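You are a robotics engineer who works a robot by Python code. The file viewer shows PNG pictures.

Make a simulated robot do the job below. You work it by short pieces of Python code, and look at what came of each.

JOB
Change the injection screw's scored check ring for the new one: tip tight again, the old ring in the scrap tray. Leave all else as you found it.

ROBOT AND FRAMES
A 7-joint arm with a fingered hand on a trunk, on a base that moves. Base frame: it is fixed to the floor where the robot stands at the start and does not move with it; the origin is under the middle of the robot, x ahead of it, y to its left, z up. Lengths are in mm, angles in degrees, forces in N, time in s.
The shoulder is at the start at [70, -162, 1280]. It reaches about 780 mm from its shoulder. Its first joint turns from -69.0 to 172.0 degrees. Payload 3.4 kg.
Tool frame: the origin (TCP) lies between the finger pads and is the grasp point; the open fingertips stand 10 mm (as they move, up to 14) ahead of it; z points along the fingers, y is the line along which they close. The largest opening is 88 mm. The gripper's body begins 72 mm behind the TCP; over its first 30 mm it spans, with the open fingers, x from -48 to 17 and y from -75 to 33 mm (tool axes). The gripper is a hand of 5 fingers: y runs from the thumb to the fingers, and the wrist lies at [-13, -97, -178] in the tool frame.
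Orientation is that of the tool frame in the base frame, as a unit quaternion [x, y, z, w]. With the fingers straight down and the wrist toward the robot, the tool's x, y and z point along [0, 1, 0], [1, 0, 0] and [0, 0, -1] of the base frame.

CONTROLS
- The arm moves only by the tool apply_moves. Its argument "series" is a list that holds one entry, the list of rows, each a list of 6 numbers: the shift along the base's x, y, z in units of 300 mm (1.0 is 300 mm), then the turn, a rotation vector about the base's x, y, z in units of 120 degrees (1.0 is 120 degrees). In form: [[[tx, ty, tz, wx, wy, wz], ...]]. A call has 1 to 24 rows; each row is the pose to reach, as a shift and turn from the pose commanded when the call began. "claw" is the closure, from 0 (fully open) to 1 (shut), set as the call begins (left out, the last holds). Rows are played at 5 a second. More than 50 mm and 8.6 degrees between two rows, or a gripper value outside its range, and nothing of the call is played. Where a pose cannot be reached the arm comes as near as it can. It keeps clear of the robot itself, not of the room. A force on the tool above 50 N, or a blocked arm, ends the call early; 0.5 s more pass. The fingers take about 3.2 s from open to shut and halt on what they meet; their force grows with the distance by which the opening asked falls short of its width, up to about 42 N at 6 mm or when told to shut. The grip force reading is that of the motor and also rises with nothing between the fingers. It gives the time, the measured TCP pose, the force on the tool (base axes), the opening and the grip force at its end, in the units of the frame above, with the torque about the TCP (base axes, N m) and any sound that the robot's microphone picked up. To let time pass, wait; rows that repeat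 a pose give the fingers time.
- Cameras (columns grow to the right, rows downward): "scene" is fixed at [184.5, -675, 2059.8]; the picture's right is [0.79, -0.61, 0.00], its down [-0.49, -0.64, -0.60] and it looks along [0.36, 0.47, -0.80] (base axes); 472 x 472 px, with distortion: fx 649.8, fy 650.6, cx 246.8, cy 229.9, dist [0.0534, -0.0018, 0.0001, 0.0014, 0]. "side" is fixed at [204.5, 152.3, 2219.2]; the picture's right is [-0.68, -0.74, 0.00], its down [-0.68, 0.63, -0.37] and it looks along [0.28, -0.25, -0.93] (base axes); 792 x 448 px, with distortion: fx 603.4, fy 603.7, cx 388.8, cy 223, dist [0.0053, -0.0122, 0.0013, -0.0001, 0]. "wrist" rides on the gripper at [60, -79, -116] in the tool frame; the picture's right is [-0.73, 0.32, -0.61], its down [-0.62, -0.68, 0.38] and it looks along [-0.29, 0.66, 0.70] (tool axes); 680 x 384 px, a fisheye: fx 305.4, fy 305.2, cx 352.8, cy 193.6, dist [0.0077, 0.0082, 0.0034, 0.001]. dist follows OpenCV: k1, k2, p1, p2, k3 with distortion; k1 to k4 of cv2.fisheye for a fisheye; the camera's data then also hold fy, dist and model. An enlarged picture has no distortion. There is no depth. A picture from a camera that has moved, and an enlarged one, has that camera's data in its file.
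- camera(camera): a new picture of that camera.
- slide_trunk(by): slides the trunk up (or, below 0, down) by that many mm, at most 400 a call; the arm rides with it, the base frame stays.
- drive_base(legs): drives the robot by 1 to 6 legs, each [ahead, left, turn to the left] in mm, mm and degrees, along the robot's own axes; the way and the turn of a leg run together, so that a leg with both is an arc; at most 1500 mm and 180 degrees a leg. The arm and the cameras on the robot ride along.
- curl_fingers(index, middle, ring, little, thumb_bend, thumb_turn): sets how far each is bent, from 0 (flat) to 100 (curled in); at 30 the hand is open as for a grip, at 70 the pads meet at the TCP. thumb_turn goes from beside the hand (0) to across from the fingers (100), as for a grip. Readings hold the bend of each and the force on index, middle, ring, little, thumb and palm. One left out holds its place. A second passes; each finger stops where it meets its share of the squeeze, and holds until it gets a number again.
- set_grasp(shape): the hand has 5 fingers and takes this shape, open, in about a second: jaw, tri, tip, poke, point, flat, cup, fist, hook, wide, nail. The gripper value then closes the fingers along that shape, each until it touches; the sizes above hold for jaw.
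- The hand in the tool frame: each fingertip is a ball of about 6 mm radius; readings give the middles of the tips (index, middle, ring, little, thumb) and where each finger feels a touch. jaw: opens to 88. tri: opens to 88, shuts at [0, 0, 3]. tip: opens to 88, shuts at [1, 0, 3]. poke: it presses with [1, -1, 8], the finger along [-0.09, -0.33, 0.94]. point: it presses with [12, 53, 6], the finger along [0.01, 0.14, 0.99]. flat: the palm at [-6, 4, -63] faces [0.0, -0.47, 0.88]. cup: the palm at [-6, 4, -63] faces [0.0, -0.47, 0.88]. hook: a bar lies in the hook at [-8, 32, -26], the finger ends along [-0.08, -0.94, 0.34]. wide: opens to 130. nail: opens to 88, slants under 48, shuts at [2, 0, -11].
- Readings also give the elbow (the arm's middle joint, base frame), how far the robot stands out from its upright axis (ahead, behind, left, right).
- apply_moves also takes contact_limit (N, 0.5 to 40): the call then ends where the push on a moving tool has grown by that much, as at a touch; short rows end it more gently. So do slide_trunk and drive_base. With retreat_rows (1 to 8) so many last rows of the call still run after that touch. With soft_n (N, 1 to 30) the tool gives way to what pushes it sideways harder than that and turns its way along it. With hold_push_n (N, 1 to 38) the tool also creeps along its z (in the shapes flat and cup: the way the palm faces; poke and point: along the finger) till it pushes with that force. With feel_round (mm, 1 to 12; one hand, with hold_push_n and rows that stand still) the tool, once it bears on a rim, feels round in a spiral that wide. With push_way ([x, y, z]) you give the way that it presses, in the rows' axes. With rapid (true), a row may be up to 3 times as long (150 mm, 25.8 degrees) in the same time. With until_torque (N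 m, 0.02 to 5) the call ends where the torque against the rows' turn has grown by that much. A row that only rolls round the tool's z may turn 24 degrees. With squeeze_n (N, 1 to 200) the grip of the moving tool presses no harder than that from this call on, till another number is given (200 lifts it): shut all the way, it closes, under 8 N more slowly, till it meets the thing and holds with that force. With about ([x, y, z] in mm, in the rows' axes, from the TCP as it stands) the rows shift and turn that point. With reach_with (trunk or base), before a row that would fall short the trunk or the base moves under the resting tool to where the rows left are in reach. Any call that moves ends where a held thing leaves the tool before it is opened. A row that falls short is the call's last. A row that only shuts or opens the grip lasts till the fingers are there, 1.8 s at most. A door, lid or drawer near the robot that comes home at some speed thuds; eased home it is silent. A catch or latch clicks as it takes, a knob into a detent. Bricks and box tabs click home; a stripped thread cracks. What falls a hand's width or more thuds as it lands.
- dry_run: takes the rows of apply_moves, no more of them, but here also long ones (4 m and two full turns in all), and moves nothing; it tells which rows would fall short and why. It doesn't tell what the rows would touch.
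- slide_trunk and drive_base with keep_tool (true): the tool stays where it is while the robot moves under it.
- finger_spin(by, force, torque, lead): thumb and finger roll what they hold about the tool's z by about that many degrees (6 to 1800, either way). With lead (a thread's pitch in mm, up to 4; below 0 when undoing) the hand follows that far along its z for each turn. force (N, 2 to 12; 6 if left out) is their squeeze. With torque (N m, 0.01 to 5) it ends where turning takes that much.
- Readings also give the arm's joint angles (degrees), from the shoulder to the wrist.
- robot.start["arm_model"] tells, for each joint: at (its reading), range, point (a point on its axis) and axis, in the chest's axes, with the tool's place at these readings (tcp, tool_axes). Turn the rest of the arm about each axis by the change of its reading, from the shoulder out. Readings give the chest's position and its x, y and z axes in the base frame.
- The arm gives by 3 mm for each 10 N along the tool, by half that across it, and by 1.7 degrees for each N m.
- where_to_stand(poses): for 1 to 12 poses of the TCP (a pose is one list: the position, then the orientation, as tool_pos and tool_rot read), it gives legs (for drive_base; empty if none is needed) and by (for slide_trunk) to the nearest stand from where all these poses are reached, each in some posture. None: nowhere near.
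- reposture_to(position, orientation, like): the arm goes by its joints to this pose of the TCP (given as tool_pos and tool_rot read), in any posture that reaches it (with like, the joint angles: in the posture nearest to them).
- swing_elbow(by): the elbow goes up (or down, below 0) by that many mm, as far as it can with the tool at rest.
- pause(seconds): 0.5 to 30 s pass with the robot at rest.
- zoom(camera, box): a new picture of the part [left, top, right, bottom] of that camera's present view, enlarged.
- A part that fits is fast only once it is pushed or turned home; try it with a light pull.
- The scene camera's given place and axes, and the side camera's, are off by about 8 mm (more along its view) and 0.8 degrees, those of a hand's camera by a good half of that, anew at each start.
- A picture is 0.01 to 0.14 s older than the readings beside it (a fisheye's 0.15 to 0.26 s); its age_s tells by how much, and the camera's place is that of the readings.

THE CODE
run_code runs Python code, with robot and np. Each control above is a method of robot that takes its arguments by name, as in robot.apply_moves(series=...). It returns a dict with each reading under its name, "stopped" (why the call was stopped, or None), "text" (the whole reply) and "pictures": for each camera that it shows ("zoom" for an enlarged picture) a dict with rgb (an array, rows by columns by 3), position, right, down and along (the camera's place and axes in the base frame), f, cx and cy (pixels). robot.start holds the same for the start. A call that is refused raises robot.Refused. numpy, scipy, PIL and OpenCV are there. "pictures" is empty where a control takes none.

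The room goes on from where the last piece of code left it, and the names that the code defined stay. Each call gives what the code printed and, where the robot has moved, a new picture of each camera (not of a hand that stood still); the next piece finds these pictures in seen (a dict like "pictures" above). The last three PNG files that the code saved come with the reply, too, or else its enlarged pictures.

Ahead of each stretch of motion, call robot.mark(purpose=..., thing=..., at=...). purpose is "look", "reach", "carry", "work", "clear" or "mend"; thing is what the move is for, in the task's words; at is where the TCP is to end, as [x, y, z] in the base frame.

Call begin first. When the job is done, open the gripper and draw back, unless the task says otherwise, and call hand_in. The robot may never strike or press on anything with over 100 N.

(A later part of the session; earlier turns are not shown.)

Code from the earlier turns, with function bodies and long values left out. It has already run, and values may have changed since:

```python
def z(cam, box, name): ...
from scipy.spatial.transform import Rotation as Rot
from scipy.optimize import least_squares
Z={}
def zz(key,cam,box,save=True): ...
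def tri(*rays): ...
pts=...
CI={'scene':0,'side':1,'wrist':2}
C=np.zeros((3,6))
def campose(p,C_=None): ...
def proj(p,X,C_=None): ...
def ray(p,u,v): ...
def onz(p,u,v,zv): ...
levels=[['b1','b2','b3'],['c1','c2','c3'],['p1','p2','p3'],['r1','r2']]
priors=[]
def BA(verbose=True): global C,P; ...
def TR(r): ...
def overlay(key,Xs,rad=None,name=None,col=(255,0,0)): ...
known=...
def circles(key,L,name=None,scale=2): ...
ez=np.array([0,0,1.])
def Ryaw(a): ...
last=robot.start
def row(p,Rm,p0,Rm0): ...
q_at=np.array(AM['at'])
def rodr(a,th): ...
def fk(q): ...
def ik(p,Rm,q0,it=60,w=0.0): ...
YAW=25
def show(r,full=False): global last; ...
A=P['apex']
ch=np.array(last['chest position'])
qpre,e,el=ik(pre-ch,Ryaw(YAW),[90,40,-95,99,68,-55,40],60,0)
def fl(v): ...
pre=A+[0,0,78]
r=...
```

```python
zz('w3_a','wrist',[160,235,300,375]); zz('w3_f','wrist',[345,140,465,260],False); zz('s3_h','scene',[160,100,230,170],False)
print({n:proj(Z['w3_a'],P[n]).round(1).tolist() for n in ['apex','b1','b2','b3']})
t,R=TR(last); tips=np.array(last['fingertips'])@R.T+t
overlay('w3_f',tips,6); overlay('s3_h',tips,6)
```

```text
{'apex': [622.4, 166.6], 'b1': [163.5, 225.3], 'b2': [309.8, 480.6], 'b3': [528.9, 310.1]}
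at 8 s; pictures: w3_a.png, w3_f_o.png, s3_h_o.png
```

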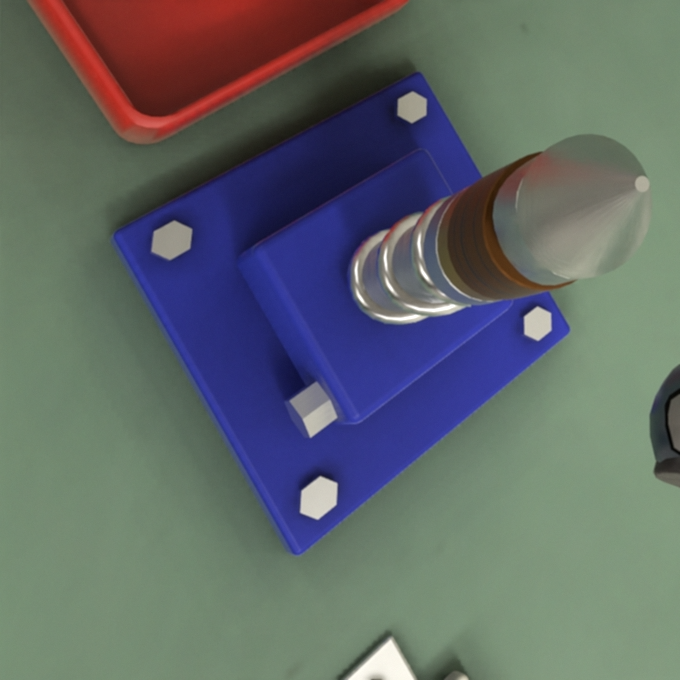

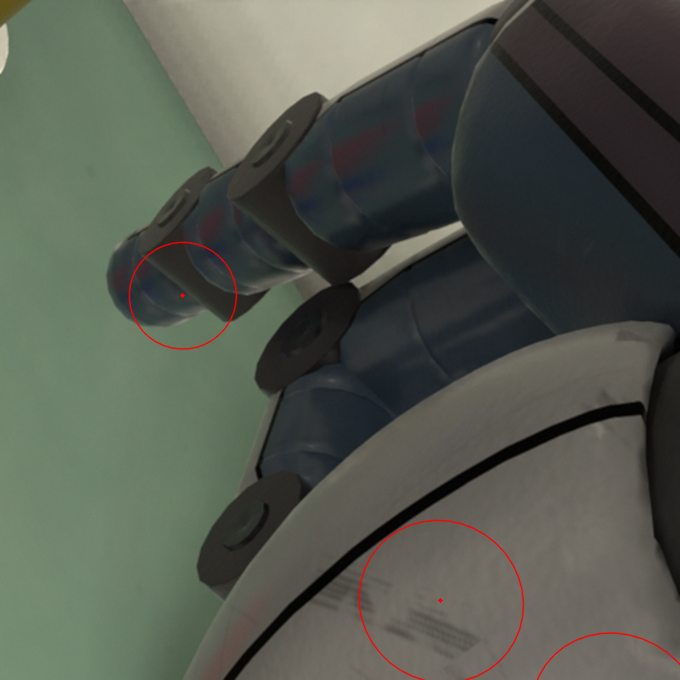

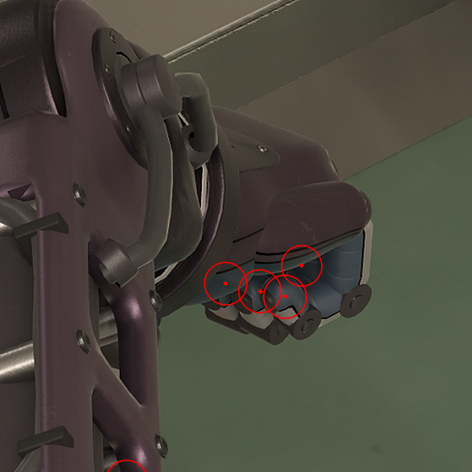

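```python
for n,u,v in [('b1',172,240),('b2',319,498),('b3',538,323.5),('apex',642,184)]: pts[n].append(('w3_a',u,v))
for k in Z:
    if Z[k]['cam']=='wrist': Z[k]['view']=k.split('_')[0]
VS={'w':(0.5,0.08),'w2':(2.5,0.2),'w3':(0.5,0.08)}
V={}
def campose(p,C_=None,V_=None):
    c=(C if C_ is None else C_)[CI[p['cam']]]
    if V_ is not None and p.get('view') in V_: c=c+V_[p['view']]
    R=np.array([p['right'],p['down'],p['along']]).T
    return np.array(p['position'])+R@c[:3], R@Rot.from_rotvec(np.radians(c[3:])).as_matrix()
def proj(p,X,C_=None,V_=None):
    o,R=campose(p,C_,V_); q=(np.asarray(X,float)-o)@R
    return np.stack([p['cx']+p['f']*q[...,0]/q[...,2],p['cy']+p['f']*q[...,1]/q[...,2]],-1)
def BA(verbose=True,kw=1.0):
    global C,P,V
    names=list(pts); vn=list(VS); n0=18+6*len(vn)
    x0=np.concatenate([C.ravel(),np.zeros(6*len(vn))]+[tri(*[ray(Z[a],u,w) for a,u,w in pts[k]])[0] for k in names])
    def res(x):
        c=x[:18].reshape(3,6); vv=dict(zip(vn,x[18:n0].reshape(-1,6))); X=dict(zip(names,x[n0:].reshape(-1,3)))
        r=[c[0]/[5,5,12,.5,.5,.5],c[1]/[5,5,12,.5,.5,.5],c[2]/[3,3,5,.3,.3,.3]]
        for k in vn: r.append(vv[k]/np.repeat(VS[k],3))
        for k in names:
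            for a,u,w in pts[k]: r.append((proj(Z[a],X[k],c,vv)-[u,w])/Z[a].get('sig',0.7))
        for a,u,w,Xk,s in known: r.append(kw*(proj(Z[a],Xk,c)-[u,w])/s)
        for L in levels:
            zs=np.array([X[k][2] for k in L]); r.append((zs-zs.mean())/0.2)
        r.append((X['apex'][:2]-(X['b1'][:2]+X['b3'][:2])/2)/0.5)
        for n,ax,val,s in priors: r.append([(X[n][ax]-val)/s])
        return np.concatenate(r)
    s=least_squares(res,x0)
    C=s.x[:18].reshape(3,6); V=dict(zip(vn,s.x[18:n0].reshape(-1,6))); P=dict(zip(names,s.x[n0:].reshape(-1,3)))
    cov=np.linalg.inv(s.jac.T@s.jac); sd=np.sqrt(np.diag(cov))
    print('cost',s.cost,'n',len(s.fun)); print(C.round(2)); print(sd[:18].reshape(3,6).round(2)); print({k:v.round(2).tolist() for k,v in V.items()})
    for i,k in enumerate(names):
        if verbose or k in('apex','p1','ring'): print(k,P[k].round(1),sd[n0+3*i:n0+3+3*i].round(1),[(a,(proj(Z[a],P[k],C,V)-[u,w]).round(1).tolist()) for a,u,w in pts[k]])
    print([(a,(proj(Z[a],Xk)-[u,w]).round(0).tolist()) for a,u,w,Xk,s in known])
np.set_printoptions(suppress=True,linewidth=160)
BA(False,0.01); BA(False,0.4)
```

```text
cost 16.290922629507886 n 169
[[ -0.89  -0.41 -16.26   0.2   -0.09  -0.14]
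 [ -0.01  -2.48   4.97   0.44   0.13  -0.16]
 [ -2.15  -1.08   0.19   0.08   0.26   0.27]]
[[3.63 3.52 3.79 0.15 0.14 0.14]
 [3.15 3.1  3.58 0.12 0.14 0.14]
 [2.43 2.34 3.96 0.13 0.12 0.11]]
{'w': [0.06, -0.11, -0.05, 0.0, 0.02, 0.04], 'w2': [0.98, -0.63, -0.15, -0.11, 0.09, -0.11], 'w3': [-0.16, 0.11, 0.06, 0.02, -0.01, -0.01]}
apex [ 629.    82.9 1063.8] [3.4 2.5 3.9] [('s_screw', [0.1, -0.2]), ('d_screw', [-0.0, 0.1]), ('w3_a', [-0.0, 0.1])]
p1 [576.1 -56.4 869.1] [3.4 2.6 4.3] [('s_rack', [0.2, 0.1]), ('d_rack', [0.1, -0.4]), ('w_b', [-0.3, 0.3]), ('w2_b', [-0.1, -0.3])]
ring [ 567.5 -237.8  888.4] [3.5 2.8 4.3] [('s_rack', [-0.5, 0.5]), ('d_rack', [-0.2, 0.5]), ('w_b', [0.9, -0.5]), ('w2_b', [-0.0, -0.1])]
[('w_fi', [11.0, -2.0]), ('w_fi', [12.0, -10.0]), ('w_fi', [15.0, -2.0]), ('w_th', [7.0, -4.0]), ('d_hand', [10.0, 5.0]), ('d_hand', [2.0, 1.0])]
cost 17.05920576561469 n 169
[[ -1.32  -0.6  -17.26   0.22  -0.09  -0.11]
 [  0.52  -2.36   3.54   0.45   0.12  -0.12]
 [ -1.36  -1.52  -1.3    0.07   0.27   0.28]]
[[3.12 3.23 2.4  0.14 0.13 0.11]
 [2.84 2.6  2.27 0.12 0.12 0.11]
 [0.75 0.78 2.27 0.11 0.11 0.09]]
{'w': [0.04, -0.08, -0.09, -0.0, 0.01, 0.04], 'w2': [0.98, -0.57, -0.18, -0.11, 0.09, -0.11], 'w3': [-0.17, 0.13, 0.06, 0.02, -0.01, -0.01]}
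apex [ 628.6   82.8 1065.4] [2.  0.9 2.2] [('s_screw', [0.1, -0.2]), ('d_screw', [-0.1, 0.0]), ('w3_a', [-0.1, 0.1])]
p1 [575.6 -56.4 870.9] [2.  1.  2.5] [('s_rack', [0.2, 0.0]), ('d_rack', [0.1, -0.4]), ('w_b', [-0.3, 0.3]), ('w2_b', [-0.1, -0.3])]
ring [ 567.  -237.8  890.2] [1.9 1.2 2.5] [('s_rack', [-0.5, 0.5]), ('d_rack', [-0.2, 0.5]), ('w_b', [0.8, -0.4]), ('w2_b', [-0.0, -0.1])]
[('w_fi', [1.0, 3.0]), ('w_fi', [1.0, -5.0]), ('w_fi', [3.0, 1.0]), ('w_th', [-1.0, -9.0]), ('d_hand', [7.0, 5.0]), ('d_hand', [-1.0, 2.0])]
at 8 s; pictures: none, as the robot has not moved
```

```python
def ray_tool(key,u,v,r):
    t,R=TR(r); o,d=ray(Z[key],u,v); return (o-t)@R,d@R
def onpl(od,ax,val): o,d=od; return o+d*(val-o[ax])/d[ax]
print('index jaw',onpl(ray_tool('w_fi',155,295,robot.start),2,2.0).round(1))
print('index tip',onpl(ray_tool('w3_f',158,277,last),2,1.3).round(1))
for x in [-2,0,2]:
    print('mid PIP',onpl(ray_tool('w3_f',305,338,last),0,x).round(1),'DIP',onpl(ray_tool('w3_f',247,527,last),0,x).round(1))
for x in [7,9,11]:
    print('idx PIP',onpl(ray_tool('w3_f',273,146,last),0,x).round(1),'DIP',onpl(ray_tool('w3_f',177,208,last),0,x).round(1))
for x in [-36,-39]:
    print('little PIP',onpl(ray_tool('s3_h',356,301,last),0,x).round(1),'DIP',onpl(ray_tool('s3_h',305,323,last),0,x).round(1))
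print(onpl(ray_tool('s3_h',280,329,last),0,-28).round(1))
zz('d3_h','side',[222,215,312,305]); zz('w3_g','wrist',[355,165,405,215]); zz('s3_i','scene',[180,118,222,160])
```

```text
index jaw [ 5.1 48.6  2. ]
index tip [ 2.8 48.4  1.3]
mid PIP [ -2.   30.4 -22.2] DIP [ -2.    7.1 -22.1]
mid PIP [  0.   27.1 -25.1] DIP [  0.    4.5 -24.9]
mid PIP [  2.   23.8 -27.9] DIP [  2.    1.9 -27.7]
idx PIP [  7.   52.4 -19.7] DIP [ 7.  52.3 -4.8]
idx PIP [  9.   47.9 -23. ] DIP [ 9.  47.7 -8.6]
idx PIP [ 11.   43.4 -26.4] DIP [ 11.   43.2 -12.5]
little PIP [-36.   23.3 -23.2] DIP [-36.   -4.7 -40. ]
little PIP [-39.   18.4 -29.1] DIP [-39.   -9.4 -45.8]
[-28.   -5.5 -34.5]
at 8 s; pictures: d3_h.png, w3_g.png, s3_i.png
```

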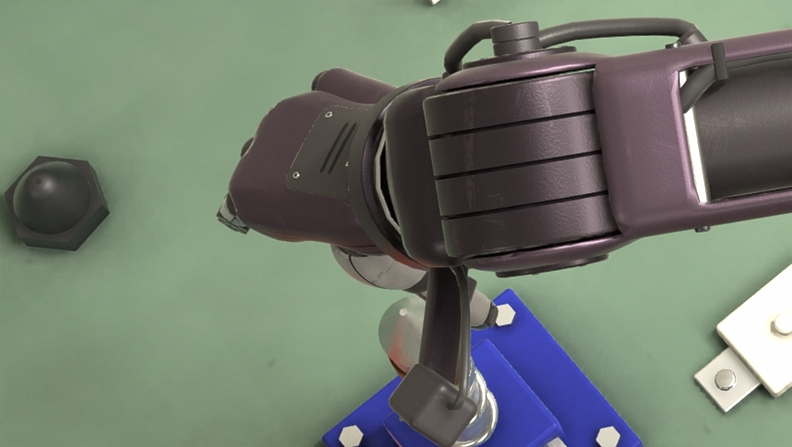

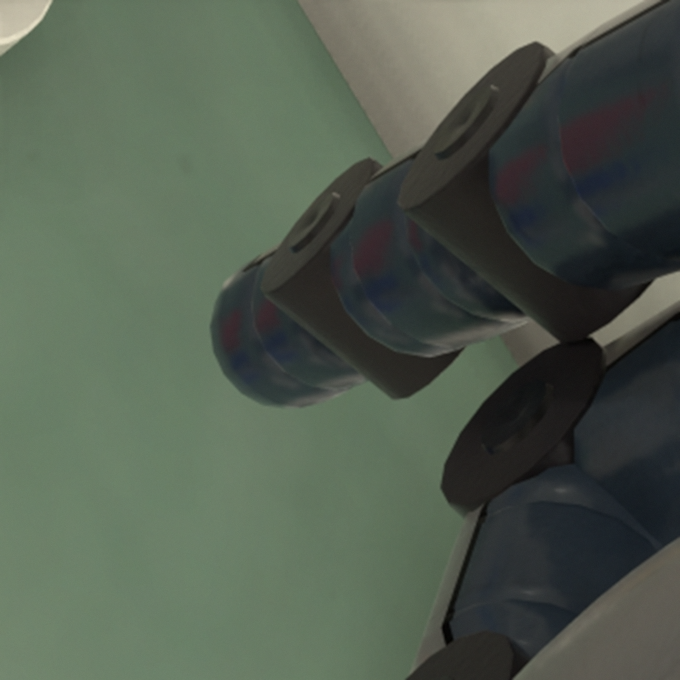

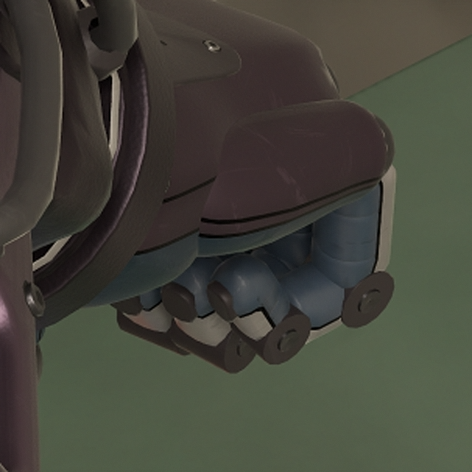

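```python
A=P['apex']; t,R=TR(last); g=A+[0,0,-30]
for lo,hi in [(-20,70),(-30,90),(-45,105),(-60,120)]:
    ys=[YAW,lo,(lo+hi)/2,hi,(lo+hi)/2,lo,(lo+hi)/2,hi]
    r=robot.dry_run(series=[[row(g,Ryaw(y),t,R) for y in ys]]); print(lo,hi,r['text'][:250])
ch=np.array(last['chest position'])
for sgn in (-1,1):
    q=np.array(last['joint angles'])
    for y in range(YAW,YAW+sgn*100,sgn*15):
        q,e,el=ik(g-ch,Ryaw(y),q,30,3); print(y,q.round(0),round(e,1),(el+ch).round(0))
```

```text
-20 70 every row is in reach
fingertips at the last pose, as now bent (base frame): [[646.0, 130.0, 1034.0], [635.0, 78.0, 1076.0], [646.0, 71.0, 1083.0], [655.0, 67.0, 1088.0], [612.0, 37.0, 1035.0]]
-30 90 every row is in reach
fingertips at the last pose, as now bent (base frame): [[629.0, 133.0, 1034.0], [637.0, 81.0, 1076.0], [650.0, 78.0, 1083.0], [660.0, 77.0, 1088.0], [629.0, 34.0, 1035.0]]
-45 105 every row is in reach
fingertips at the last pose, as now bent (base frame): [[616.0, 131.0, 1034.0], [637.0, 83.0, 1076.0], [650.0, 84.0, 1083.0], [660.0, 85.0, 1088.0], [642.0, 36.0, 1035.0]]
-60 120 every row is in reach
fingertips at the last pose, as now bent (base frame): [[604.0, 126.0, 1034.0], [637.0, 85.0, 1076.0], [650.0, 89.0, 1083.0], [659.0, 93.0, 1088.0], [654.0, 41.0, 1035.0]]
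25 [  88.   41. -100.   98.   62.  -49.   44.] 0.0 [ 384. -169. 1266.]
10 [  89.   38. -101.  100.   53.  -58.   65.] 0.0 [ 391. -159. 1268.]
-5 [  91.   34. -105.  100.   51.  -67.   84.] 0.0 [ 402. -141. 1279.]
-20 [  97.   28. -113.   98.   55.  -73.  101.] 0.0 [ 415. -113. 1303.]
-35 [ 103.   20. -123.   94.   64.  -74.  117.] 0.0 [ 425.  -74. 1333.]
-50 [ 107.   12. -131.   88.   77.  -74.  128.] 0.0 [ 430.  -34. 1353.]
-65 [ 108.    6. -136.   80.   90.  -76.  135.] 0.0 [ 432.   -0. 1357.]
25 [  88.   41. -100.   98.   62.  -49.   44.] 0.0 [ 384. -169. 1266.]
40 [  89.   41. -101.   93.   78.  -42.   17.] 0.0 [ 382. -172. 1269.]
55 [ 87.  40. -99.  86.  97. -43. -13.] 0.0 [ 385. -168. 1263.]
70 [ 84.  38. -94.  78. 110. -51. -40.] 0.0 [ 391. -157. 1252.]
85 [ 83.  34. -92.  68. 119. -62. -61.] 0.0 [ 403. -137. 1247.]
100 [ 85.  28. -94.  56. 127. -72. -80.] 0.0 [ 417. -108. 1250.]
115 [  89.   19. -107.   42.  140.  -81. -101.] 5.6 [ 432.  -66. 1264.]
at 8 s; pictures: scene, wrist, side
```

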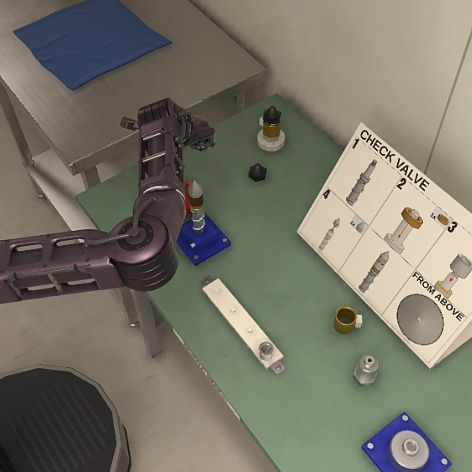

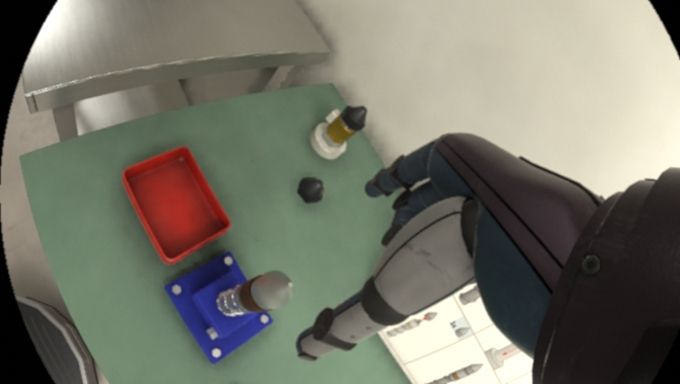

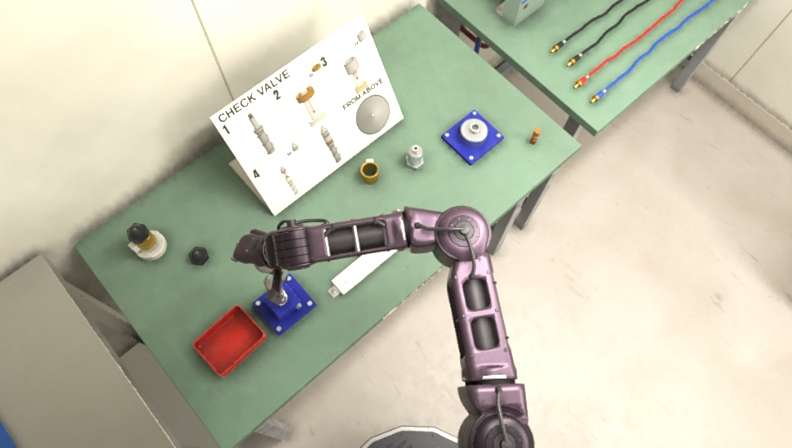

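```python
def yaw_of(r):
    t,R=TR(r); return np.degrees(np.arctan2(R[1,1],R[0,1]))
def show(r,full=False):
    global last
    last=r
    if full: print(r['text']); return
    t,R=TR(r)
    print(f"t={r['time_s']} stop={r['stopped']} pos={r['tool_pos']} yaw={yaw_of(r):.1f} tilt={np.degrees(R[:2,2]).round(2)} F={r['wrist_force']} T={r['wrist_torque']} w={r['grip_width']} gf={r['grip_force']} ff={r['finger forces']}")
    print('   tips',[r['fingertips'][i] for i in (0,1,4)])
    std=('time_s','tool_','wrist_force:','wrist_torque:','grip_','shape','bend','finger forces','fingertips:','joint angles','elbow','trunk travel','robot x','stands out','chest')
    for l in r['text'].split('\n'):
        if not l.startswith(std): print('   >',l)
def path_rows(way,step=40,astep=8,ease=True,r0=None):
    """way: list of (pos,R) absolute; rows relative to the measured pose"""
    t0,Rs=TR(r0 or last); W=[(t0,Rs)]+[(np.array(p,float),Rm) for p,Rm in way]
    seg=[max(np.linalg.norm(b[0]-a[0])/step,np.degrees(Rot.from_matrix(b[1]@a[1].T).magnitude())/astep,1e-6) for a,b in zip(W,W[1:])]
    S=np.concatenate([[0],np.cumsum(seg)])
    if ease and S[-1]>1:
        n=int(np.ceil(S[-1]+1.0)); w=np.ones(n); w[0]=w[-1]=0.5
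    else:
        n=int(np.ceil(S[-1])); w=np.ones(n)
    ss=np.cumsum(w)/w.sum()*S[-1]; rows=[]
    for s in ss:
        i=min(np.searchsorted(S,s-1e-9)-1,len(seg)-1); i=max(i,0); f=(s-S[i])/seg[i]; a,b=W[i],W[i+1]
        Rm=Rot.from_rotvec(Rot.from_matrix(b[1]@a[1].T).as_rotvec()*f).as_matrix()@a[1]
        rows.append([float(v) for v in row(a[0]+(b[0]-a[0])*f,Rm,t0,Rs)])
    return rows
def go(way,step=40,astep=8,hold=0,ease=True,**kw):
    rows=path_rows(way,step,astep,ease); rows+= [rows[-1]]*hold
    r=robot.apply_moves(series=[rows],**kw); show(r); return r
robot.mark(purpose='reach',thing='screw tip',at=fl(g.round(0)))
r=robot.set_grasp(shape='tri'); show(r,True)
```

```text
time_s: 9.4
tool_pos: [630.4, 87.5, 1139.3]
tool_rot: [0.537, 0.844, 0.001, -0.001]
wrist_force: [1.5, 0.0, 0.0]
wrist_torque: [0.02, 0.01, -0.02]
grip_width: 85.4
grip_force: 0.1
shape: tri
bend: [31.0, 32.0, 95.0, 96.0, 30.0, 97.0]
finger forces: [0.0, 0.0, 0.0, 0.1, 0.1, 0.1]
fingertips: [[6.5, 50.0, 2.8], [-8.0, 48.0, 3.4], [-21.1, -5.4, -46.7], [-30.8, -7.6, -51.1], [0.7, -49.6, 1.0]]
joint angles: [98.5, 40.1, -94.4, 97.7, 74.5, -59.6, 38.5]
elbow: [380.1, -171.3, 1311.6]
trunk travel left (down, up): [-767.0, 173.0]
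robot x, y, heading: [56.3, 167.8, 0.2]
stands out: [634.0, 261.0, 261.0, 407.0]
chest position: [61.6, 169.3, 1278.5]
chest axes: [[1.0, 0.0016, -0.001], [-0.0016, 1.0, 0.0016], [0.001, -0.0016, 1.0]]
at 9 s; pictures: scene, wrist, side
```

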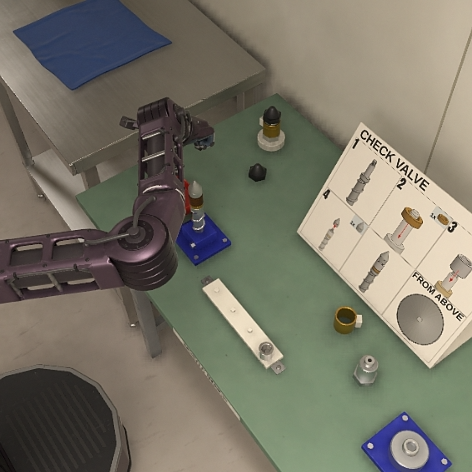

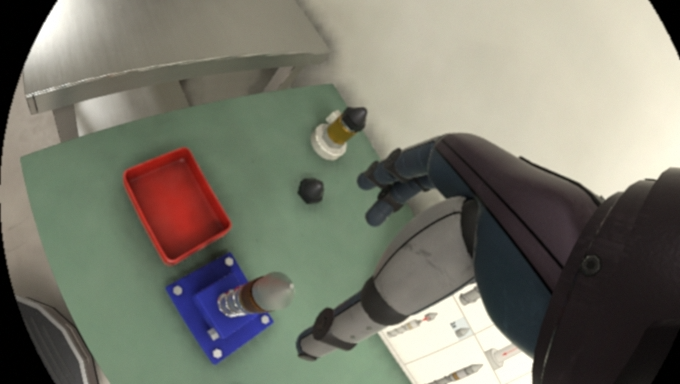

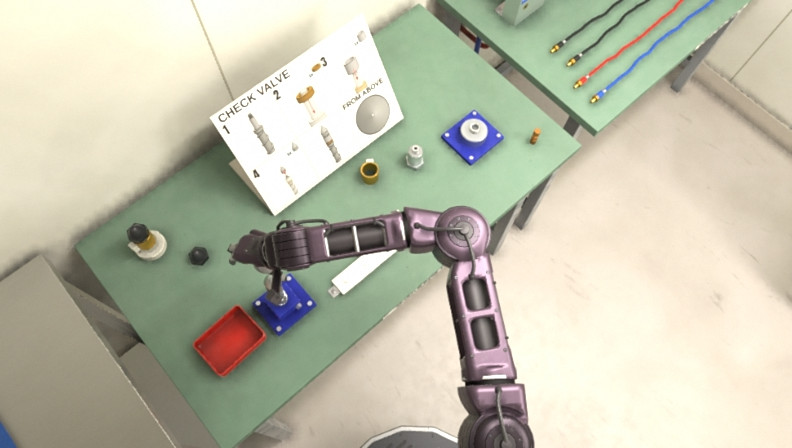

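```python
def wz(key,box,sig=(0.5,0.08),save=True):
    p=zz(key,'wrist',box,save); p['view']=key.split('_')[0]; p['tool']=TR(last); VS.setdefault(p['view'],sig); return p
wz('w4_a',[160,235,300,375])
print({n:proj(Z['w4_a'],P[n]).round(1).tolist() for n in ['apex','b1','b2','b3']})
cmd=(pre.copy(),Ryaw(YAW))
def go(way,step=40,astep=8,hold=0,ease=True,**kw):
    global cmd
    rows=path_rows(way,step,astep,ease,r0={'tool_pos':cmd[0],'tool_rot':Rot.from_matrix(cmd[1]).as_quat()}); rows+= [rows[-1]]*hold
    r=robot.apply_moves(series=[rows],**kw); show(r)
    cmd=(np.array(way[-1][0],float),way[-1][1])
    if r['stopped']: print('!! stopped; cmd resynced'); cmd=TR(r)
    return r
g=A+[0,0,-25]
r=go([(g,Ryaw(-25))],step=20,claw=0.45)
wz('w5_a',[270,180,410,320])
print({n:proj(Z['w5_a'],P[n]).round(1).tolist() for n in ['apex','b1','b2','b3']})
wz('w5_b',[160,244,300,384])
print({n:proj(Z['w5_b'],P[n]).round(1).tolist() for n in ['apex','b1','b2','b3']})
```

```text
{'apex': [635.6, 187.8], 'b1': [166.7, 243.6], 'b2': [314.5, 501.7], 'b3': [534.5, 326.1]}
t=11.4 stop=None pos=[628.1, 82.0, 1040.6] yaw=-25.0 tilt=[0.1  0.06] F=[-0.3, -0.3, 0.3] T=[0.0, 0.0, 0.01] w=46.4 gf=0.0 ff=[0.0, 0.0, 0.0, 0.0, 0.1, 0.1]
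   tips [[6.8, 29.6, 3.1], [-7.6, 29.5, 2.9], [-0.5, -29.3, 3.3]]
   > joints allow a turn about the tool's z of: [60.0, -60.0]
{'apex': [559.6, 263.6], 'b1': [-433.3, 769.8], 'b2': [66.2, 777.0], 'b3': [105.8, 385.7]}
{'apex': [970.0, -20.5], 'b1': [244.0, 349.6], 'b2': [609.3, 354.9], 'b3': [638.2, 68.8]}
at 11 s; pictures: scene, wrist, side, w4_a.png, w5_a.png, w5_b.png
```

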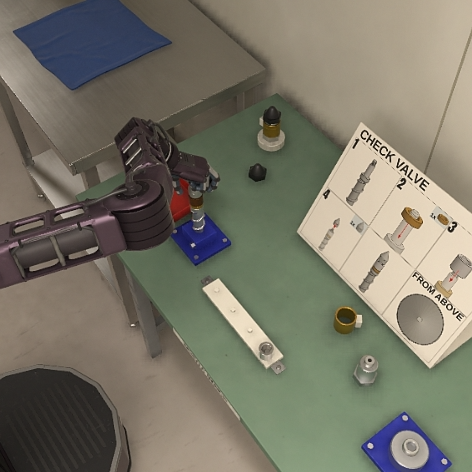

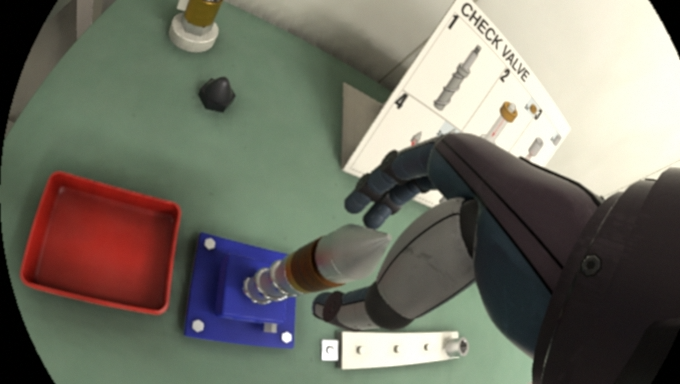

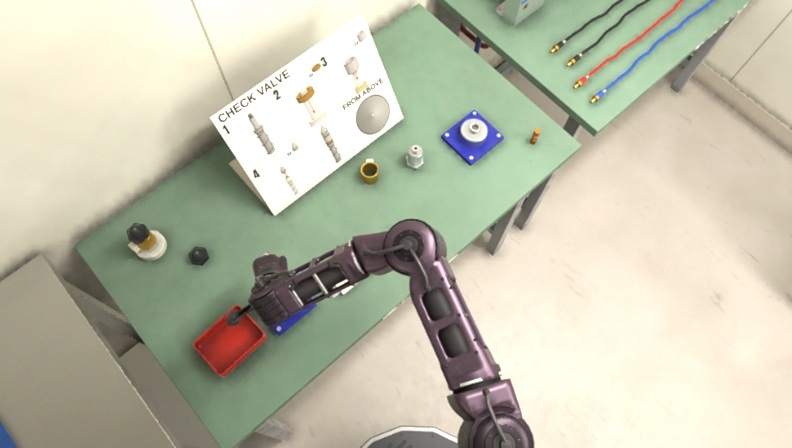

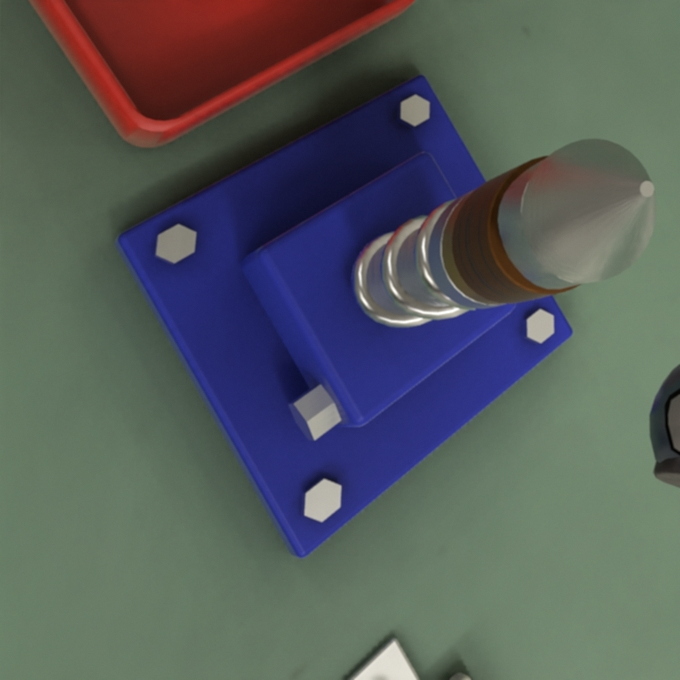

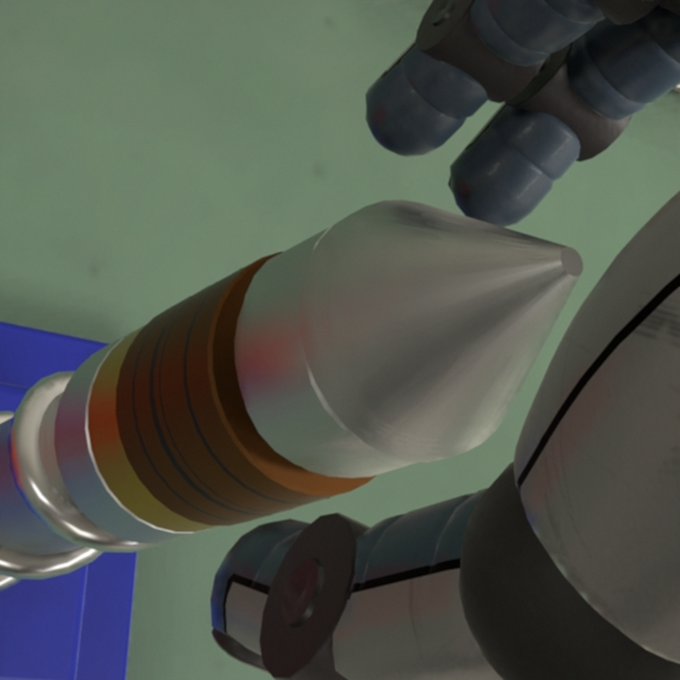

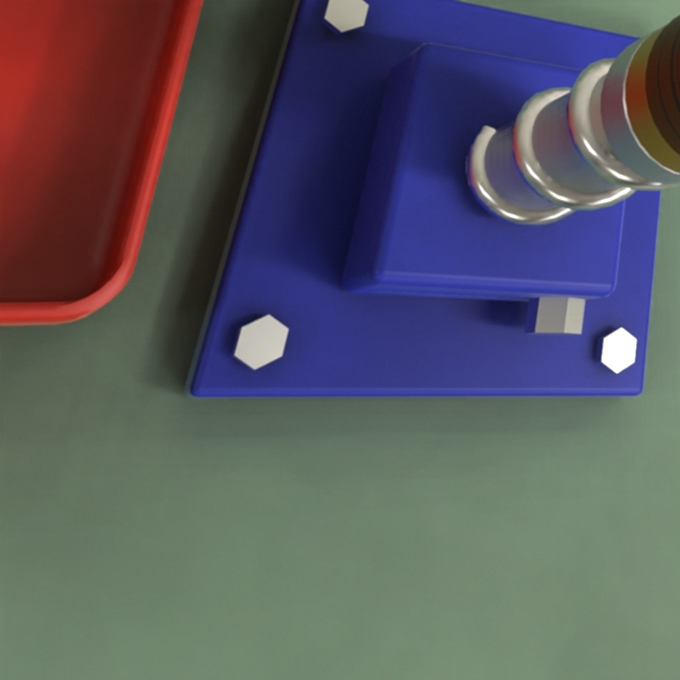

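```python
wz('w5_c',[315,304,395,384]); wz('w5_d',[400,304,480,384])
for k in ['w5_c','w5_d']: print({n:proj(Z[k],P[n]).round(1).tolist() for n in ['r1','p1','p2','p3','ring']})
zz('s5_h','scene',[165,160,235,230],False)
t,R=TR(last); tips=np.array(last['fingertips'])@R.T+t
overlay('s5_h',tips,6)
print(proj(Z['w5_a'],tips).round(0))
```

```text
{'r1': [154.7, 372.8], 'p1': [375.1, 368.9], 'p2': [641.0, 365.7], 'p3': [862.1, 363.8], 'ring': [1137.7, 388.4]}
{'r1': [-405.5, 326.1], 'p1': [-209.4, 322.7], 'p2': [27.2, 319.8], 'p3': [224.0, 318.1], 'ring': [469.1, 340.0]}
[[430. 116.]
 [512. 185.]
 [888. 386.]
 [999. 458.]
 [299. 589.]]
at 11 s; pictures: w5_c.png, w5_d.png, s5_h_o.png
```

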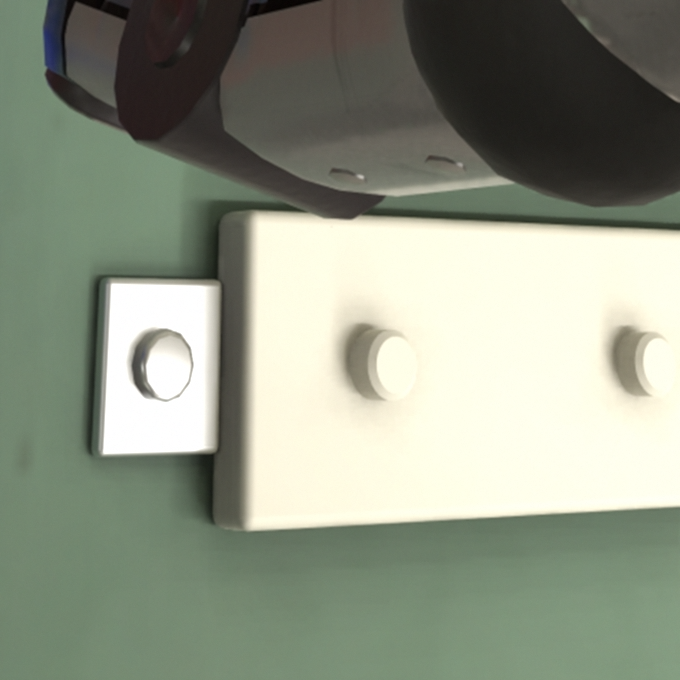

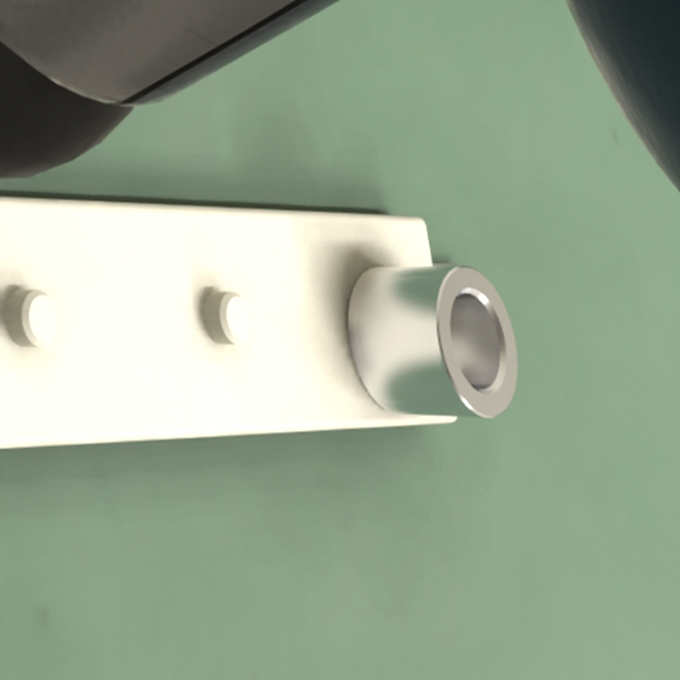

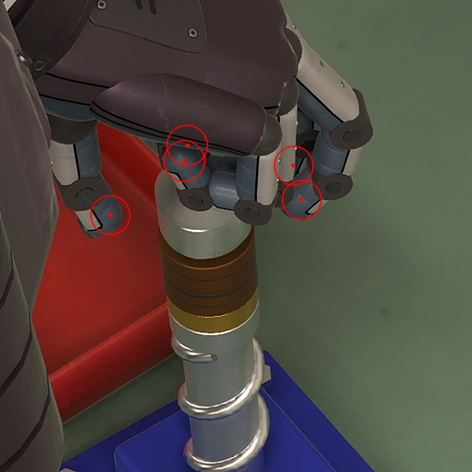

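```python
for n,u,v in [('b1',176.5,244),('b2',323,500),('b3',541,326),('apex',647,188.5)]: pts[n].append(('w4_a',u,v))
pts['apex'].append(('w5_a',571.5,262))
for n,u,v in [('b1',262,341.5),('b2',619,350)]: pts[n].append(('w5_b',u,v))
for n,u,v in [('r1',169,366),('p1',396,365.5),('p2',659,364)]: pts[n].append(('w5_c',u,v))
for n,u,v in [('p3',237,317.5),('ring',477,341)]: pts[n].append(('w5_d',u,v))
Z['w5_c']['sig']=1.5; Z['w5_d']['sig']=1.5
for k in ['w','w3','w4','w5']: VS[k]=(0.7,0.12)
BA(False,0.01)
known+=[('s5_h',107,213,tips[4],1.5),('s5_h',302,202,tips[1],1.5),('w5_a',413,108,tips[0],6),('w5_a',500,178,tips[1],6)]
BA(False,0.3)
A=P['apex']; print((A-t)@R)
circles('w5_a',[(A,1.6),(A-26*ez,14.5),(A-40*ez,14.5),(A-44*ez,15),(A-68*ez,15),(A-77*ez,15)],scale=1)
```

```text
cost 28.444910257497455 n 205
[[ -1.84   0.46 -15.89   0.17  -0.05   0.03]
 [ -0.25  -2.52   4.59   0.44   0.24  -0.01]
 [ -2.27  -0.38  -1.87  -0.04   0.27   0.27]]
[[2.85 3.3  3.38 0.14 0.12 0.12]
 [2.93 2.73 3.62 0.12 0.12 0.12]
 [2.03 1.58 2.55 0.11 0.11 0.11]]
{'w': [0.23, -0.21, -0.08, -0.04, 0.11, 0.1], 'w2': [1.79, -0.38, 0.73, -0.12, 0.13, -0.04], 'w3': [0.37, 0.53, 0.69, 0.04, 0.08, 0.02], 'w4': [-1.06, -0.07, -0.2, 0.0, -0.0, 0.02], 'w5': [0.2, -0.24, -0.5, 0.04, -0.19, -0.08]}
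apex [ 628.3   81.1 1063.9] [1.1 1.1 3.3] [('s_screw', [0.2, 0.1]), ('d_screw', [-0.2, 0.3]), ('w3_a', [0.1, 0.2]), ('w4_a', [-0.4, 0.0]), ('w5_a', [0.1, -0.1])]
p1 [574.3 -58.4 871.2] [1.3 1.2 3.5] [('s_rack', [-0.0, -0.0]), ('d_rack', [0.9, -0.8]), ('w_b', [-0.3, -0.1]), ('w2_b', [0.2, -0.3]), ('w5_c', [-1.3, 0.2])]
ring [ 565.5 -239.3  889.7] [1.4 1.2 3.5] [('s_rack', [-0.5, 0.6]), ('d_rack', [-0.4, 0.7]), ('w_b', [0.8, -0.2]), ('w2_b', [-0.2, -0.0]), ('w5_d', [0.8, -0.9])]
[('w_fi', [10.0, -13.0]), ('w_fi', [10.0, -21.0]), ('w_fi', [12.0, -15.0]), ('w_th', [12.0, -32.0]), ('d_hand', [2.0, 3.0]), ('d_hand', [-5.0, -1.0])]
cost 30.20750390366501 n 213
[[ -2.01  -0.37 -16.82   0.22  -0.04   0.01]
 [ -0.58  -2.52   3.05   0.47   0.23  -0.  ]
 [ -1.17  -1.66  -3.28  -0.02   0.29   0.27]]
[[2.79 3.1  2.51 0.13 0.12 0.11]
 [2.78 2.55 2.32 0.11 0.12 0.11]
 [0.77 0.68 1.2  0.11 0.1  0.1 ]]
{'w': [0.15, -0.26, -0.06, -0.03, 0.09, 0.12], 'w2': [1.7, -0.44, 0.67, -0.12, 0.13, -0.03], 'w3': [0.44, 0.53, 0.7, 0.03, 0.09, 0.01], 'w4': [-0.99, -0.08, -0.19, 0.0, 0.01, 0.01], 'w5': [0.11, -0.13, -0.64, 0.03, -0.2, -0.08]}
apex [ 628.6   81.6 1066.1] [0.8 0.7 1.1] [('s_screw', [0.3, 0.1]), ('d_screw', [-0.2, 0.2]), ('w3_a', [0.1, 0.2]), ('w4_a', [-0.4, 0.0]), ('w5_a', [0.1, -0.1])]
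p1 [574.6 -57.9 873.6] [0.9 0.7 1.4] [('s_rack', [-0.0, -0.0]), ('d_rack', [0.9, -0.8]), ('w_b', [-0.3, -0.0]), ('w2_b', [0.2, -0.3]), ('w5_c', [-1.4, 0.1])]
ring [ 565.9 -238.7  892.1] [1.  0.8 1.5] [('s_rack', [-0.5, 0.6]), ('d_rack', [-0.4, 0.6]), ('w_b', [0.8, -0.2]), ('w2_b', [-0.3, -0.0]), ('w5_d', [0.8, -0.9])]
[('w_fi', [-3.0, 2.0]), ('w_fi', [-4.0, -7.0]), ('w_fi', [-3.0, -2.0]), ('w_th', [-0.0, -24.0]), ('d_hand', [3.0, 6.0]), ('d_hand', [-5.0, 1.0]), ('s5_h', [1.0, 1.0]), ('s5_h', [-2.0, -3.0]), ('w5_a', [14.0, 6.0]), ('w5_a', [9.0, 4.0])]
[ -0.16197345   0.64238999 -25.54916993]
at 11 s; pictures: w5_a_o.png
```

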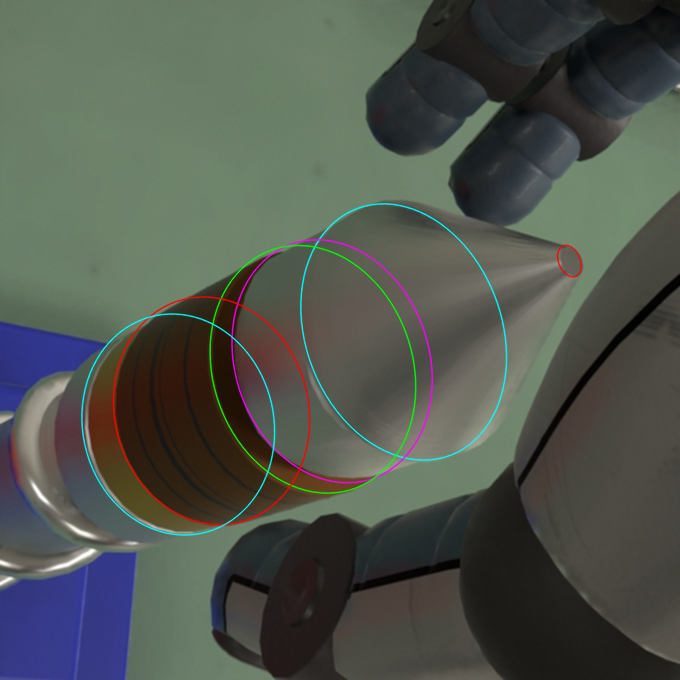

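```python
AXY=np.array([628.6,81.7])
r=go([([*AXY,1037.0],Ryaw(-25))],claw=1.0,hold=5)
print(r['text'])
wz('w6_a',[270,180,410,320],save=False)
circles('w6_a',[(A,1.6),(A-26*ez,14.5),(A-40*ez,14.5)],scale=1)
zz('s6_h','scene',[165,160,235,230])
```

```text
t=13.1 stop=None pos=[627.2, 81.7, 1036.6] yaw=-24.9 tilt=[0. 0.] F=[-2.0, 0.7, -0.2] T=[-0.04, -0.07, 0.08] w=17.7 gf=41.6 ff=[17.1, 20.2, 0.1, 0.0, 39.2, 0.1]
   tips [[8.4, 15.2, 3.4], [-8.6, 17.7, 2.6], [-1.5, -15.7, 1.9]]
   > mean force: [-0.27, -0.06, 0.15]
   > touch: [[7.4, 12.9, 2.7], [-5.8, 14.5, 4.6], -, -, [-1.3, -13.2, 1.7]]
   > joints allow a turn about the tool's z of: [60.0, -60.0]
time_s: 13.1
tool_pos: [627.2, 81.7, 1036.6]
tool_rot: [0.843, 0.538, 0.0, 0.0]
wrist_force: [-2.0, 0.7, -0.2]
mean force: [-0.27, -0.06, 0.15]
wrist_torque: [-0.04, -0.07, 0.08]
grip_width: 17.7
grip_force: 41.6
shape: tri
bend: [62.0, 60.0, 97.0, 98.0, 60.0, 100.0]
finger forces: [17.1, 20.2, 0.1, 0.0, 39.2, 0.1]
fingertips: [[8.4, 15.2, 3.4], [-8.6, 17.7, 2.6], [-21.4, -5.9, -49.2], [-29.9, -7.6, -54.7], [-1.5, -15.7, 1.9]]
touch: [[7.4, 12.9, 2.7], [-5.8, 14.5, 4.6], -, -, [-1.3, -13.2, 1.7]]
joint angles: [98.7, 25.9, -115.6, 97.0, 56.8, -74.2, 106.4]
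elbow: [415.4, -101.2, 1310.9]
joints allow a turn about the tool's z of: [60.0, -60.0]
trunk travel left (down, up): [-767.0, 173.0]
robot x, y, heading: [56.3, 167.8, 0.2]
stands out: [612.0, 261.0, 261.0, 346.0]
chest position: [60.3, 169.5, 1280.5]
chest axes: [[1.0, 0.0016, -0.0008], [-0.0016, 1.0, 0.001], [0.0008, -0.001, 1.0]]
at 13 s; pictures: scene, wrist, side, w6_a_o.png, s6_h.png
```

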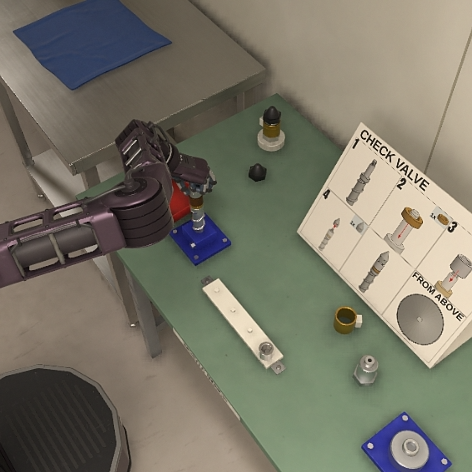

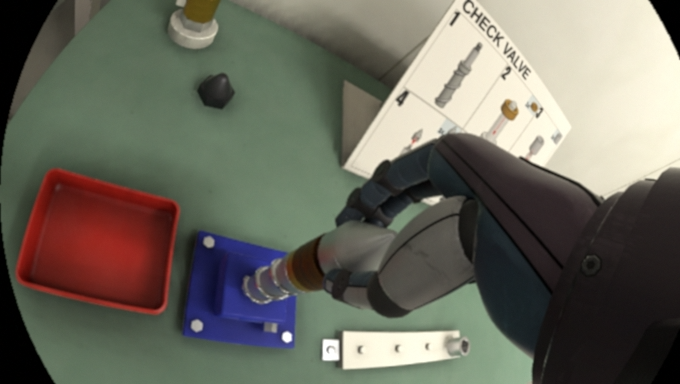

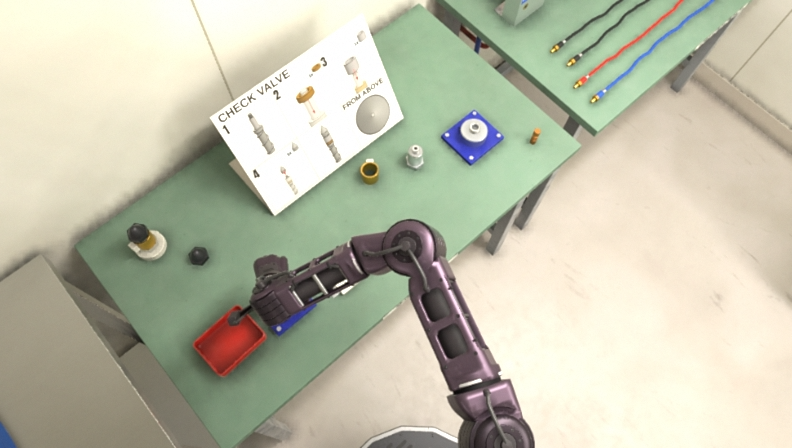

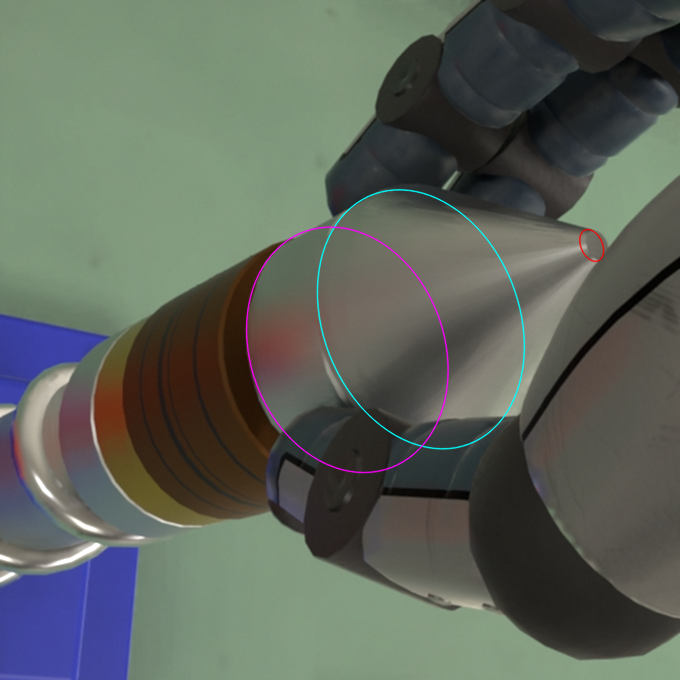

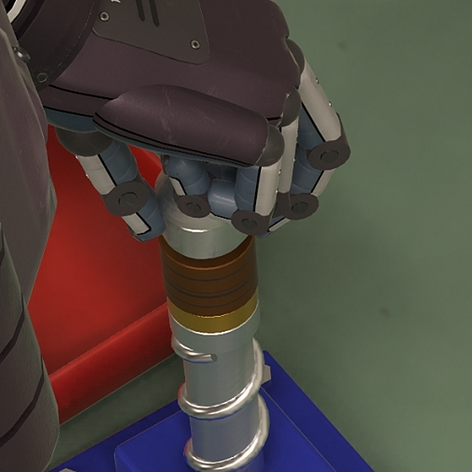

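```python
def roll(angles,**kw):
    global cmd
    rows=[[0,0,0]+[float(v) for v in (-cmd[1][:,2]*a/120)] for a in angles]
    r=robot.apply_moves(series=[rows],**kw); show(r)
    cmd=(cmd[0],Rot.from_rotvec(-cmd[1][:,2]*np.radians(angles[-1])).as_matrix()@cmd[1])
    if r['stopped']: print('!! stopped; cmd resynced'); cmd=TR(r)
    return r
robot.mark(purpose='work',thing='screw tip',at=fl(cmd[0]))
r=roll([2,5,9,14,20,28,36,44,52,60,68,76,84,92,100,108,115,120],until_torque=1.0)
print(r['text'])
wz('w7_a',[270,180,410,320],save=False)
circles('w7_a',[(A,1.6),(A-40*ez,14.5),(A-44*ez,15)],scale=1)
zz('s7_h','scene',[165,160,235,230]); zz('d7_h','side',[235,255,335,345])
```

```text
t=17.4 stop=None pos=[628.6, 81.6, 1036.5] yaw=94.9 tilt=[0.22 0.12] F=[0.1, -2.9, 2.3] T=[-0.05, -0.02, 0.07] w=14.1 gf=42.1 ff=[24.6, 19.4, 0.0, 0.1, 41.0, 0.1]
   tips [[9.6, 14.5, 2.6], [-7.5, 16.1, 3.6], [-3.1, -16.2, 2.9]]
   > touch: [[8.4, 11.2, 3.0], [-5.9, 13.0, 5.3], -, -, [-3.4, -13.1, 1.7]]
   > joints allow a turn about the tool's z of: [40.0, -20.0]
time_s: 17.4
tool_pos: [628.6, 81.6, 1036.5]
tool_rot: [-0.043, 0.999, 0.001, 0.002]
wrist_force: [0.1, -2.9, 2.3]
wrist_torque: [-0.05, -0.02, 0.07]
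grip_width: 14.1
grip_force: 42.1
shape: tri
bend: [62.0, 62.0, 100.0, 100.0, 60.0, 100.0]
finger forces: [24.6, 19.4, 0.0, 0.1, 41.0, 0.1]
fingertips: [[9.6, 14.5, 2.6], [-7.5, 16.1, 3.6], [-21.9, -3.9, -54.9], [-31.1, -4.6, -59.3], [-3.1, -16.2, 2.9]]
touch: [[8.4, 11.2, 3.0], [-5.9, 13.0, 5.3], -, -, [-3.4, -13.1, 1.7]]
joint angles: [86.2, 29.7, -97.0, 60.0, 127.6, -67.1, -75.0]
elbow: [411.5, -118.7, 1260.2]
joints allow a turn about the tool's z of: [40.0, -20.0]
trunk travel left (down, up): [-767.0, 173.0]
robot x, y, heading: [56.4, 167.7, 0.2]
stands out: [635.0, 261.0, 261.0, 359.0]
chest position: [59.9, 167.3, 1278.5]
chest axes: [[1.0, 0.0014, -0.0006], [-0.0014, 1.0, 0.0022], [0.0006, -0.0022, 1.0]]
at 17 s; pictures: scene, wrist, side, w7_a_o.png, s7_h.png, d7_h.png
```

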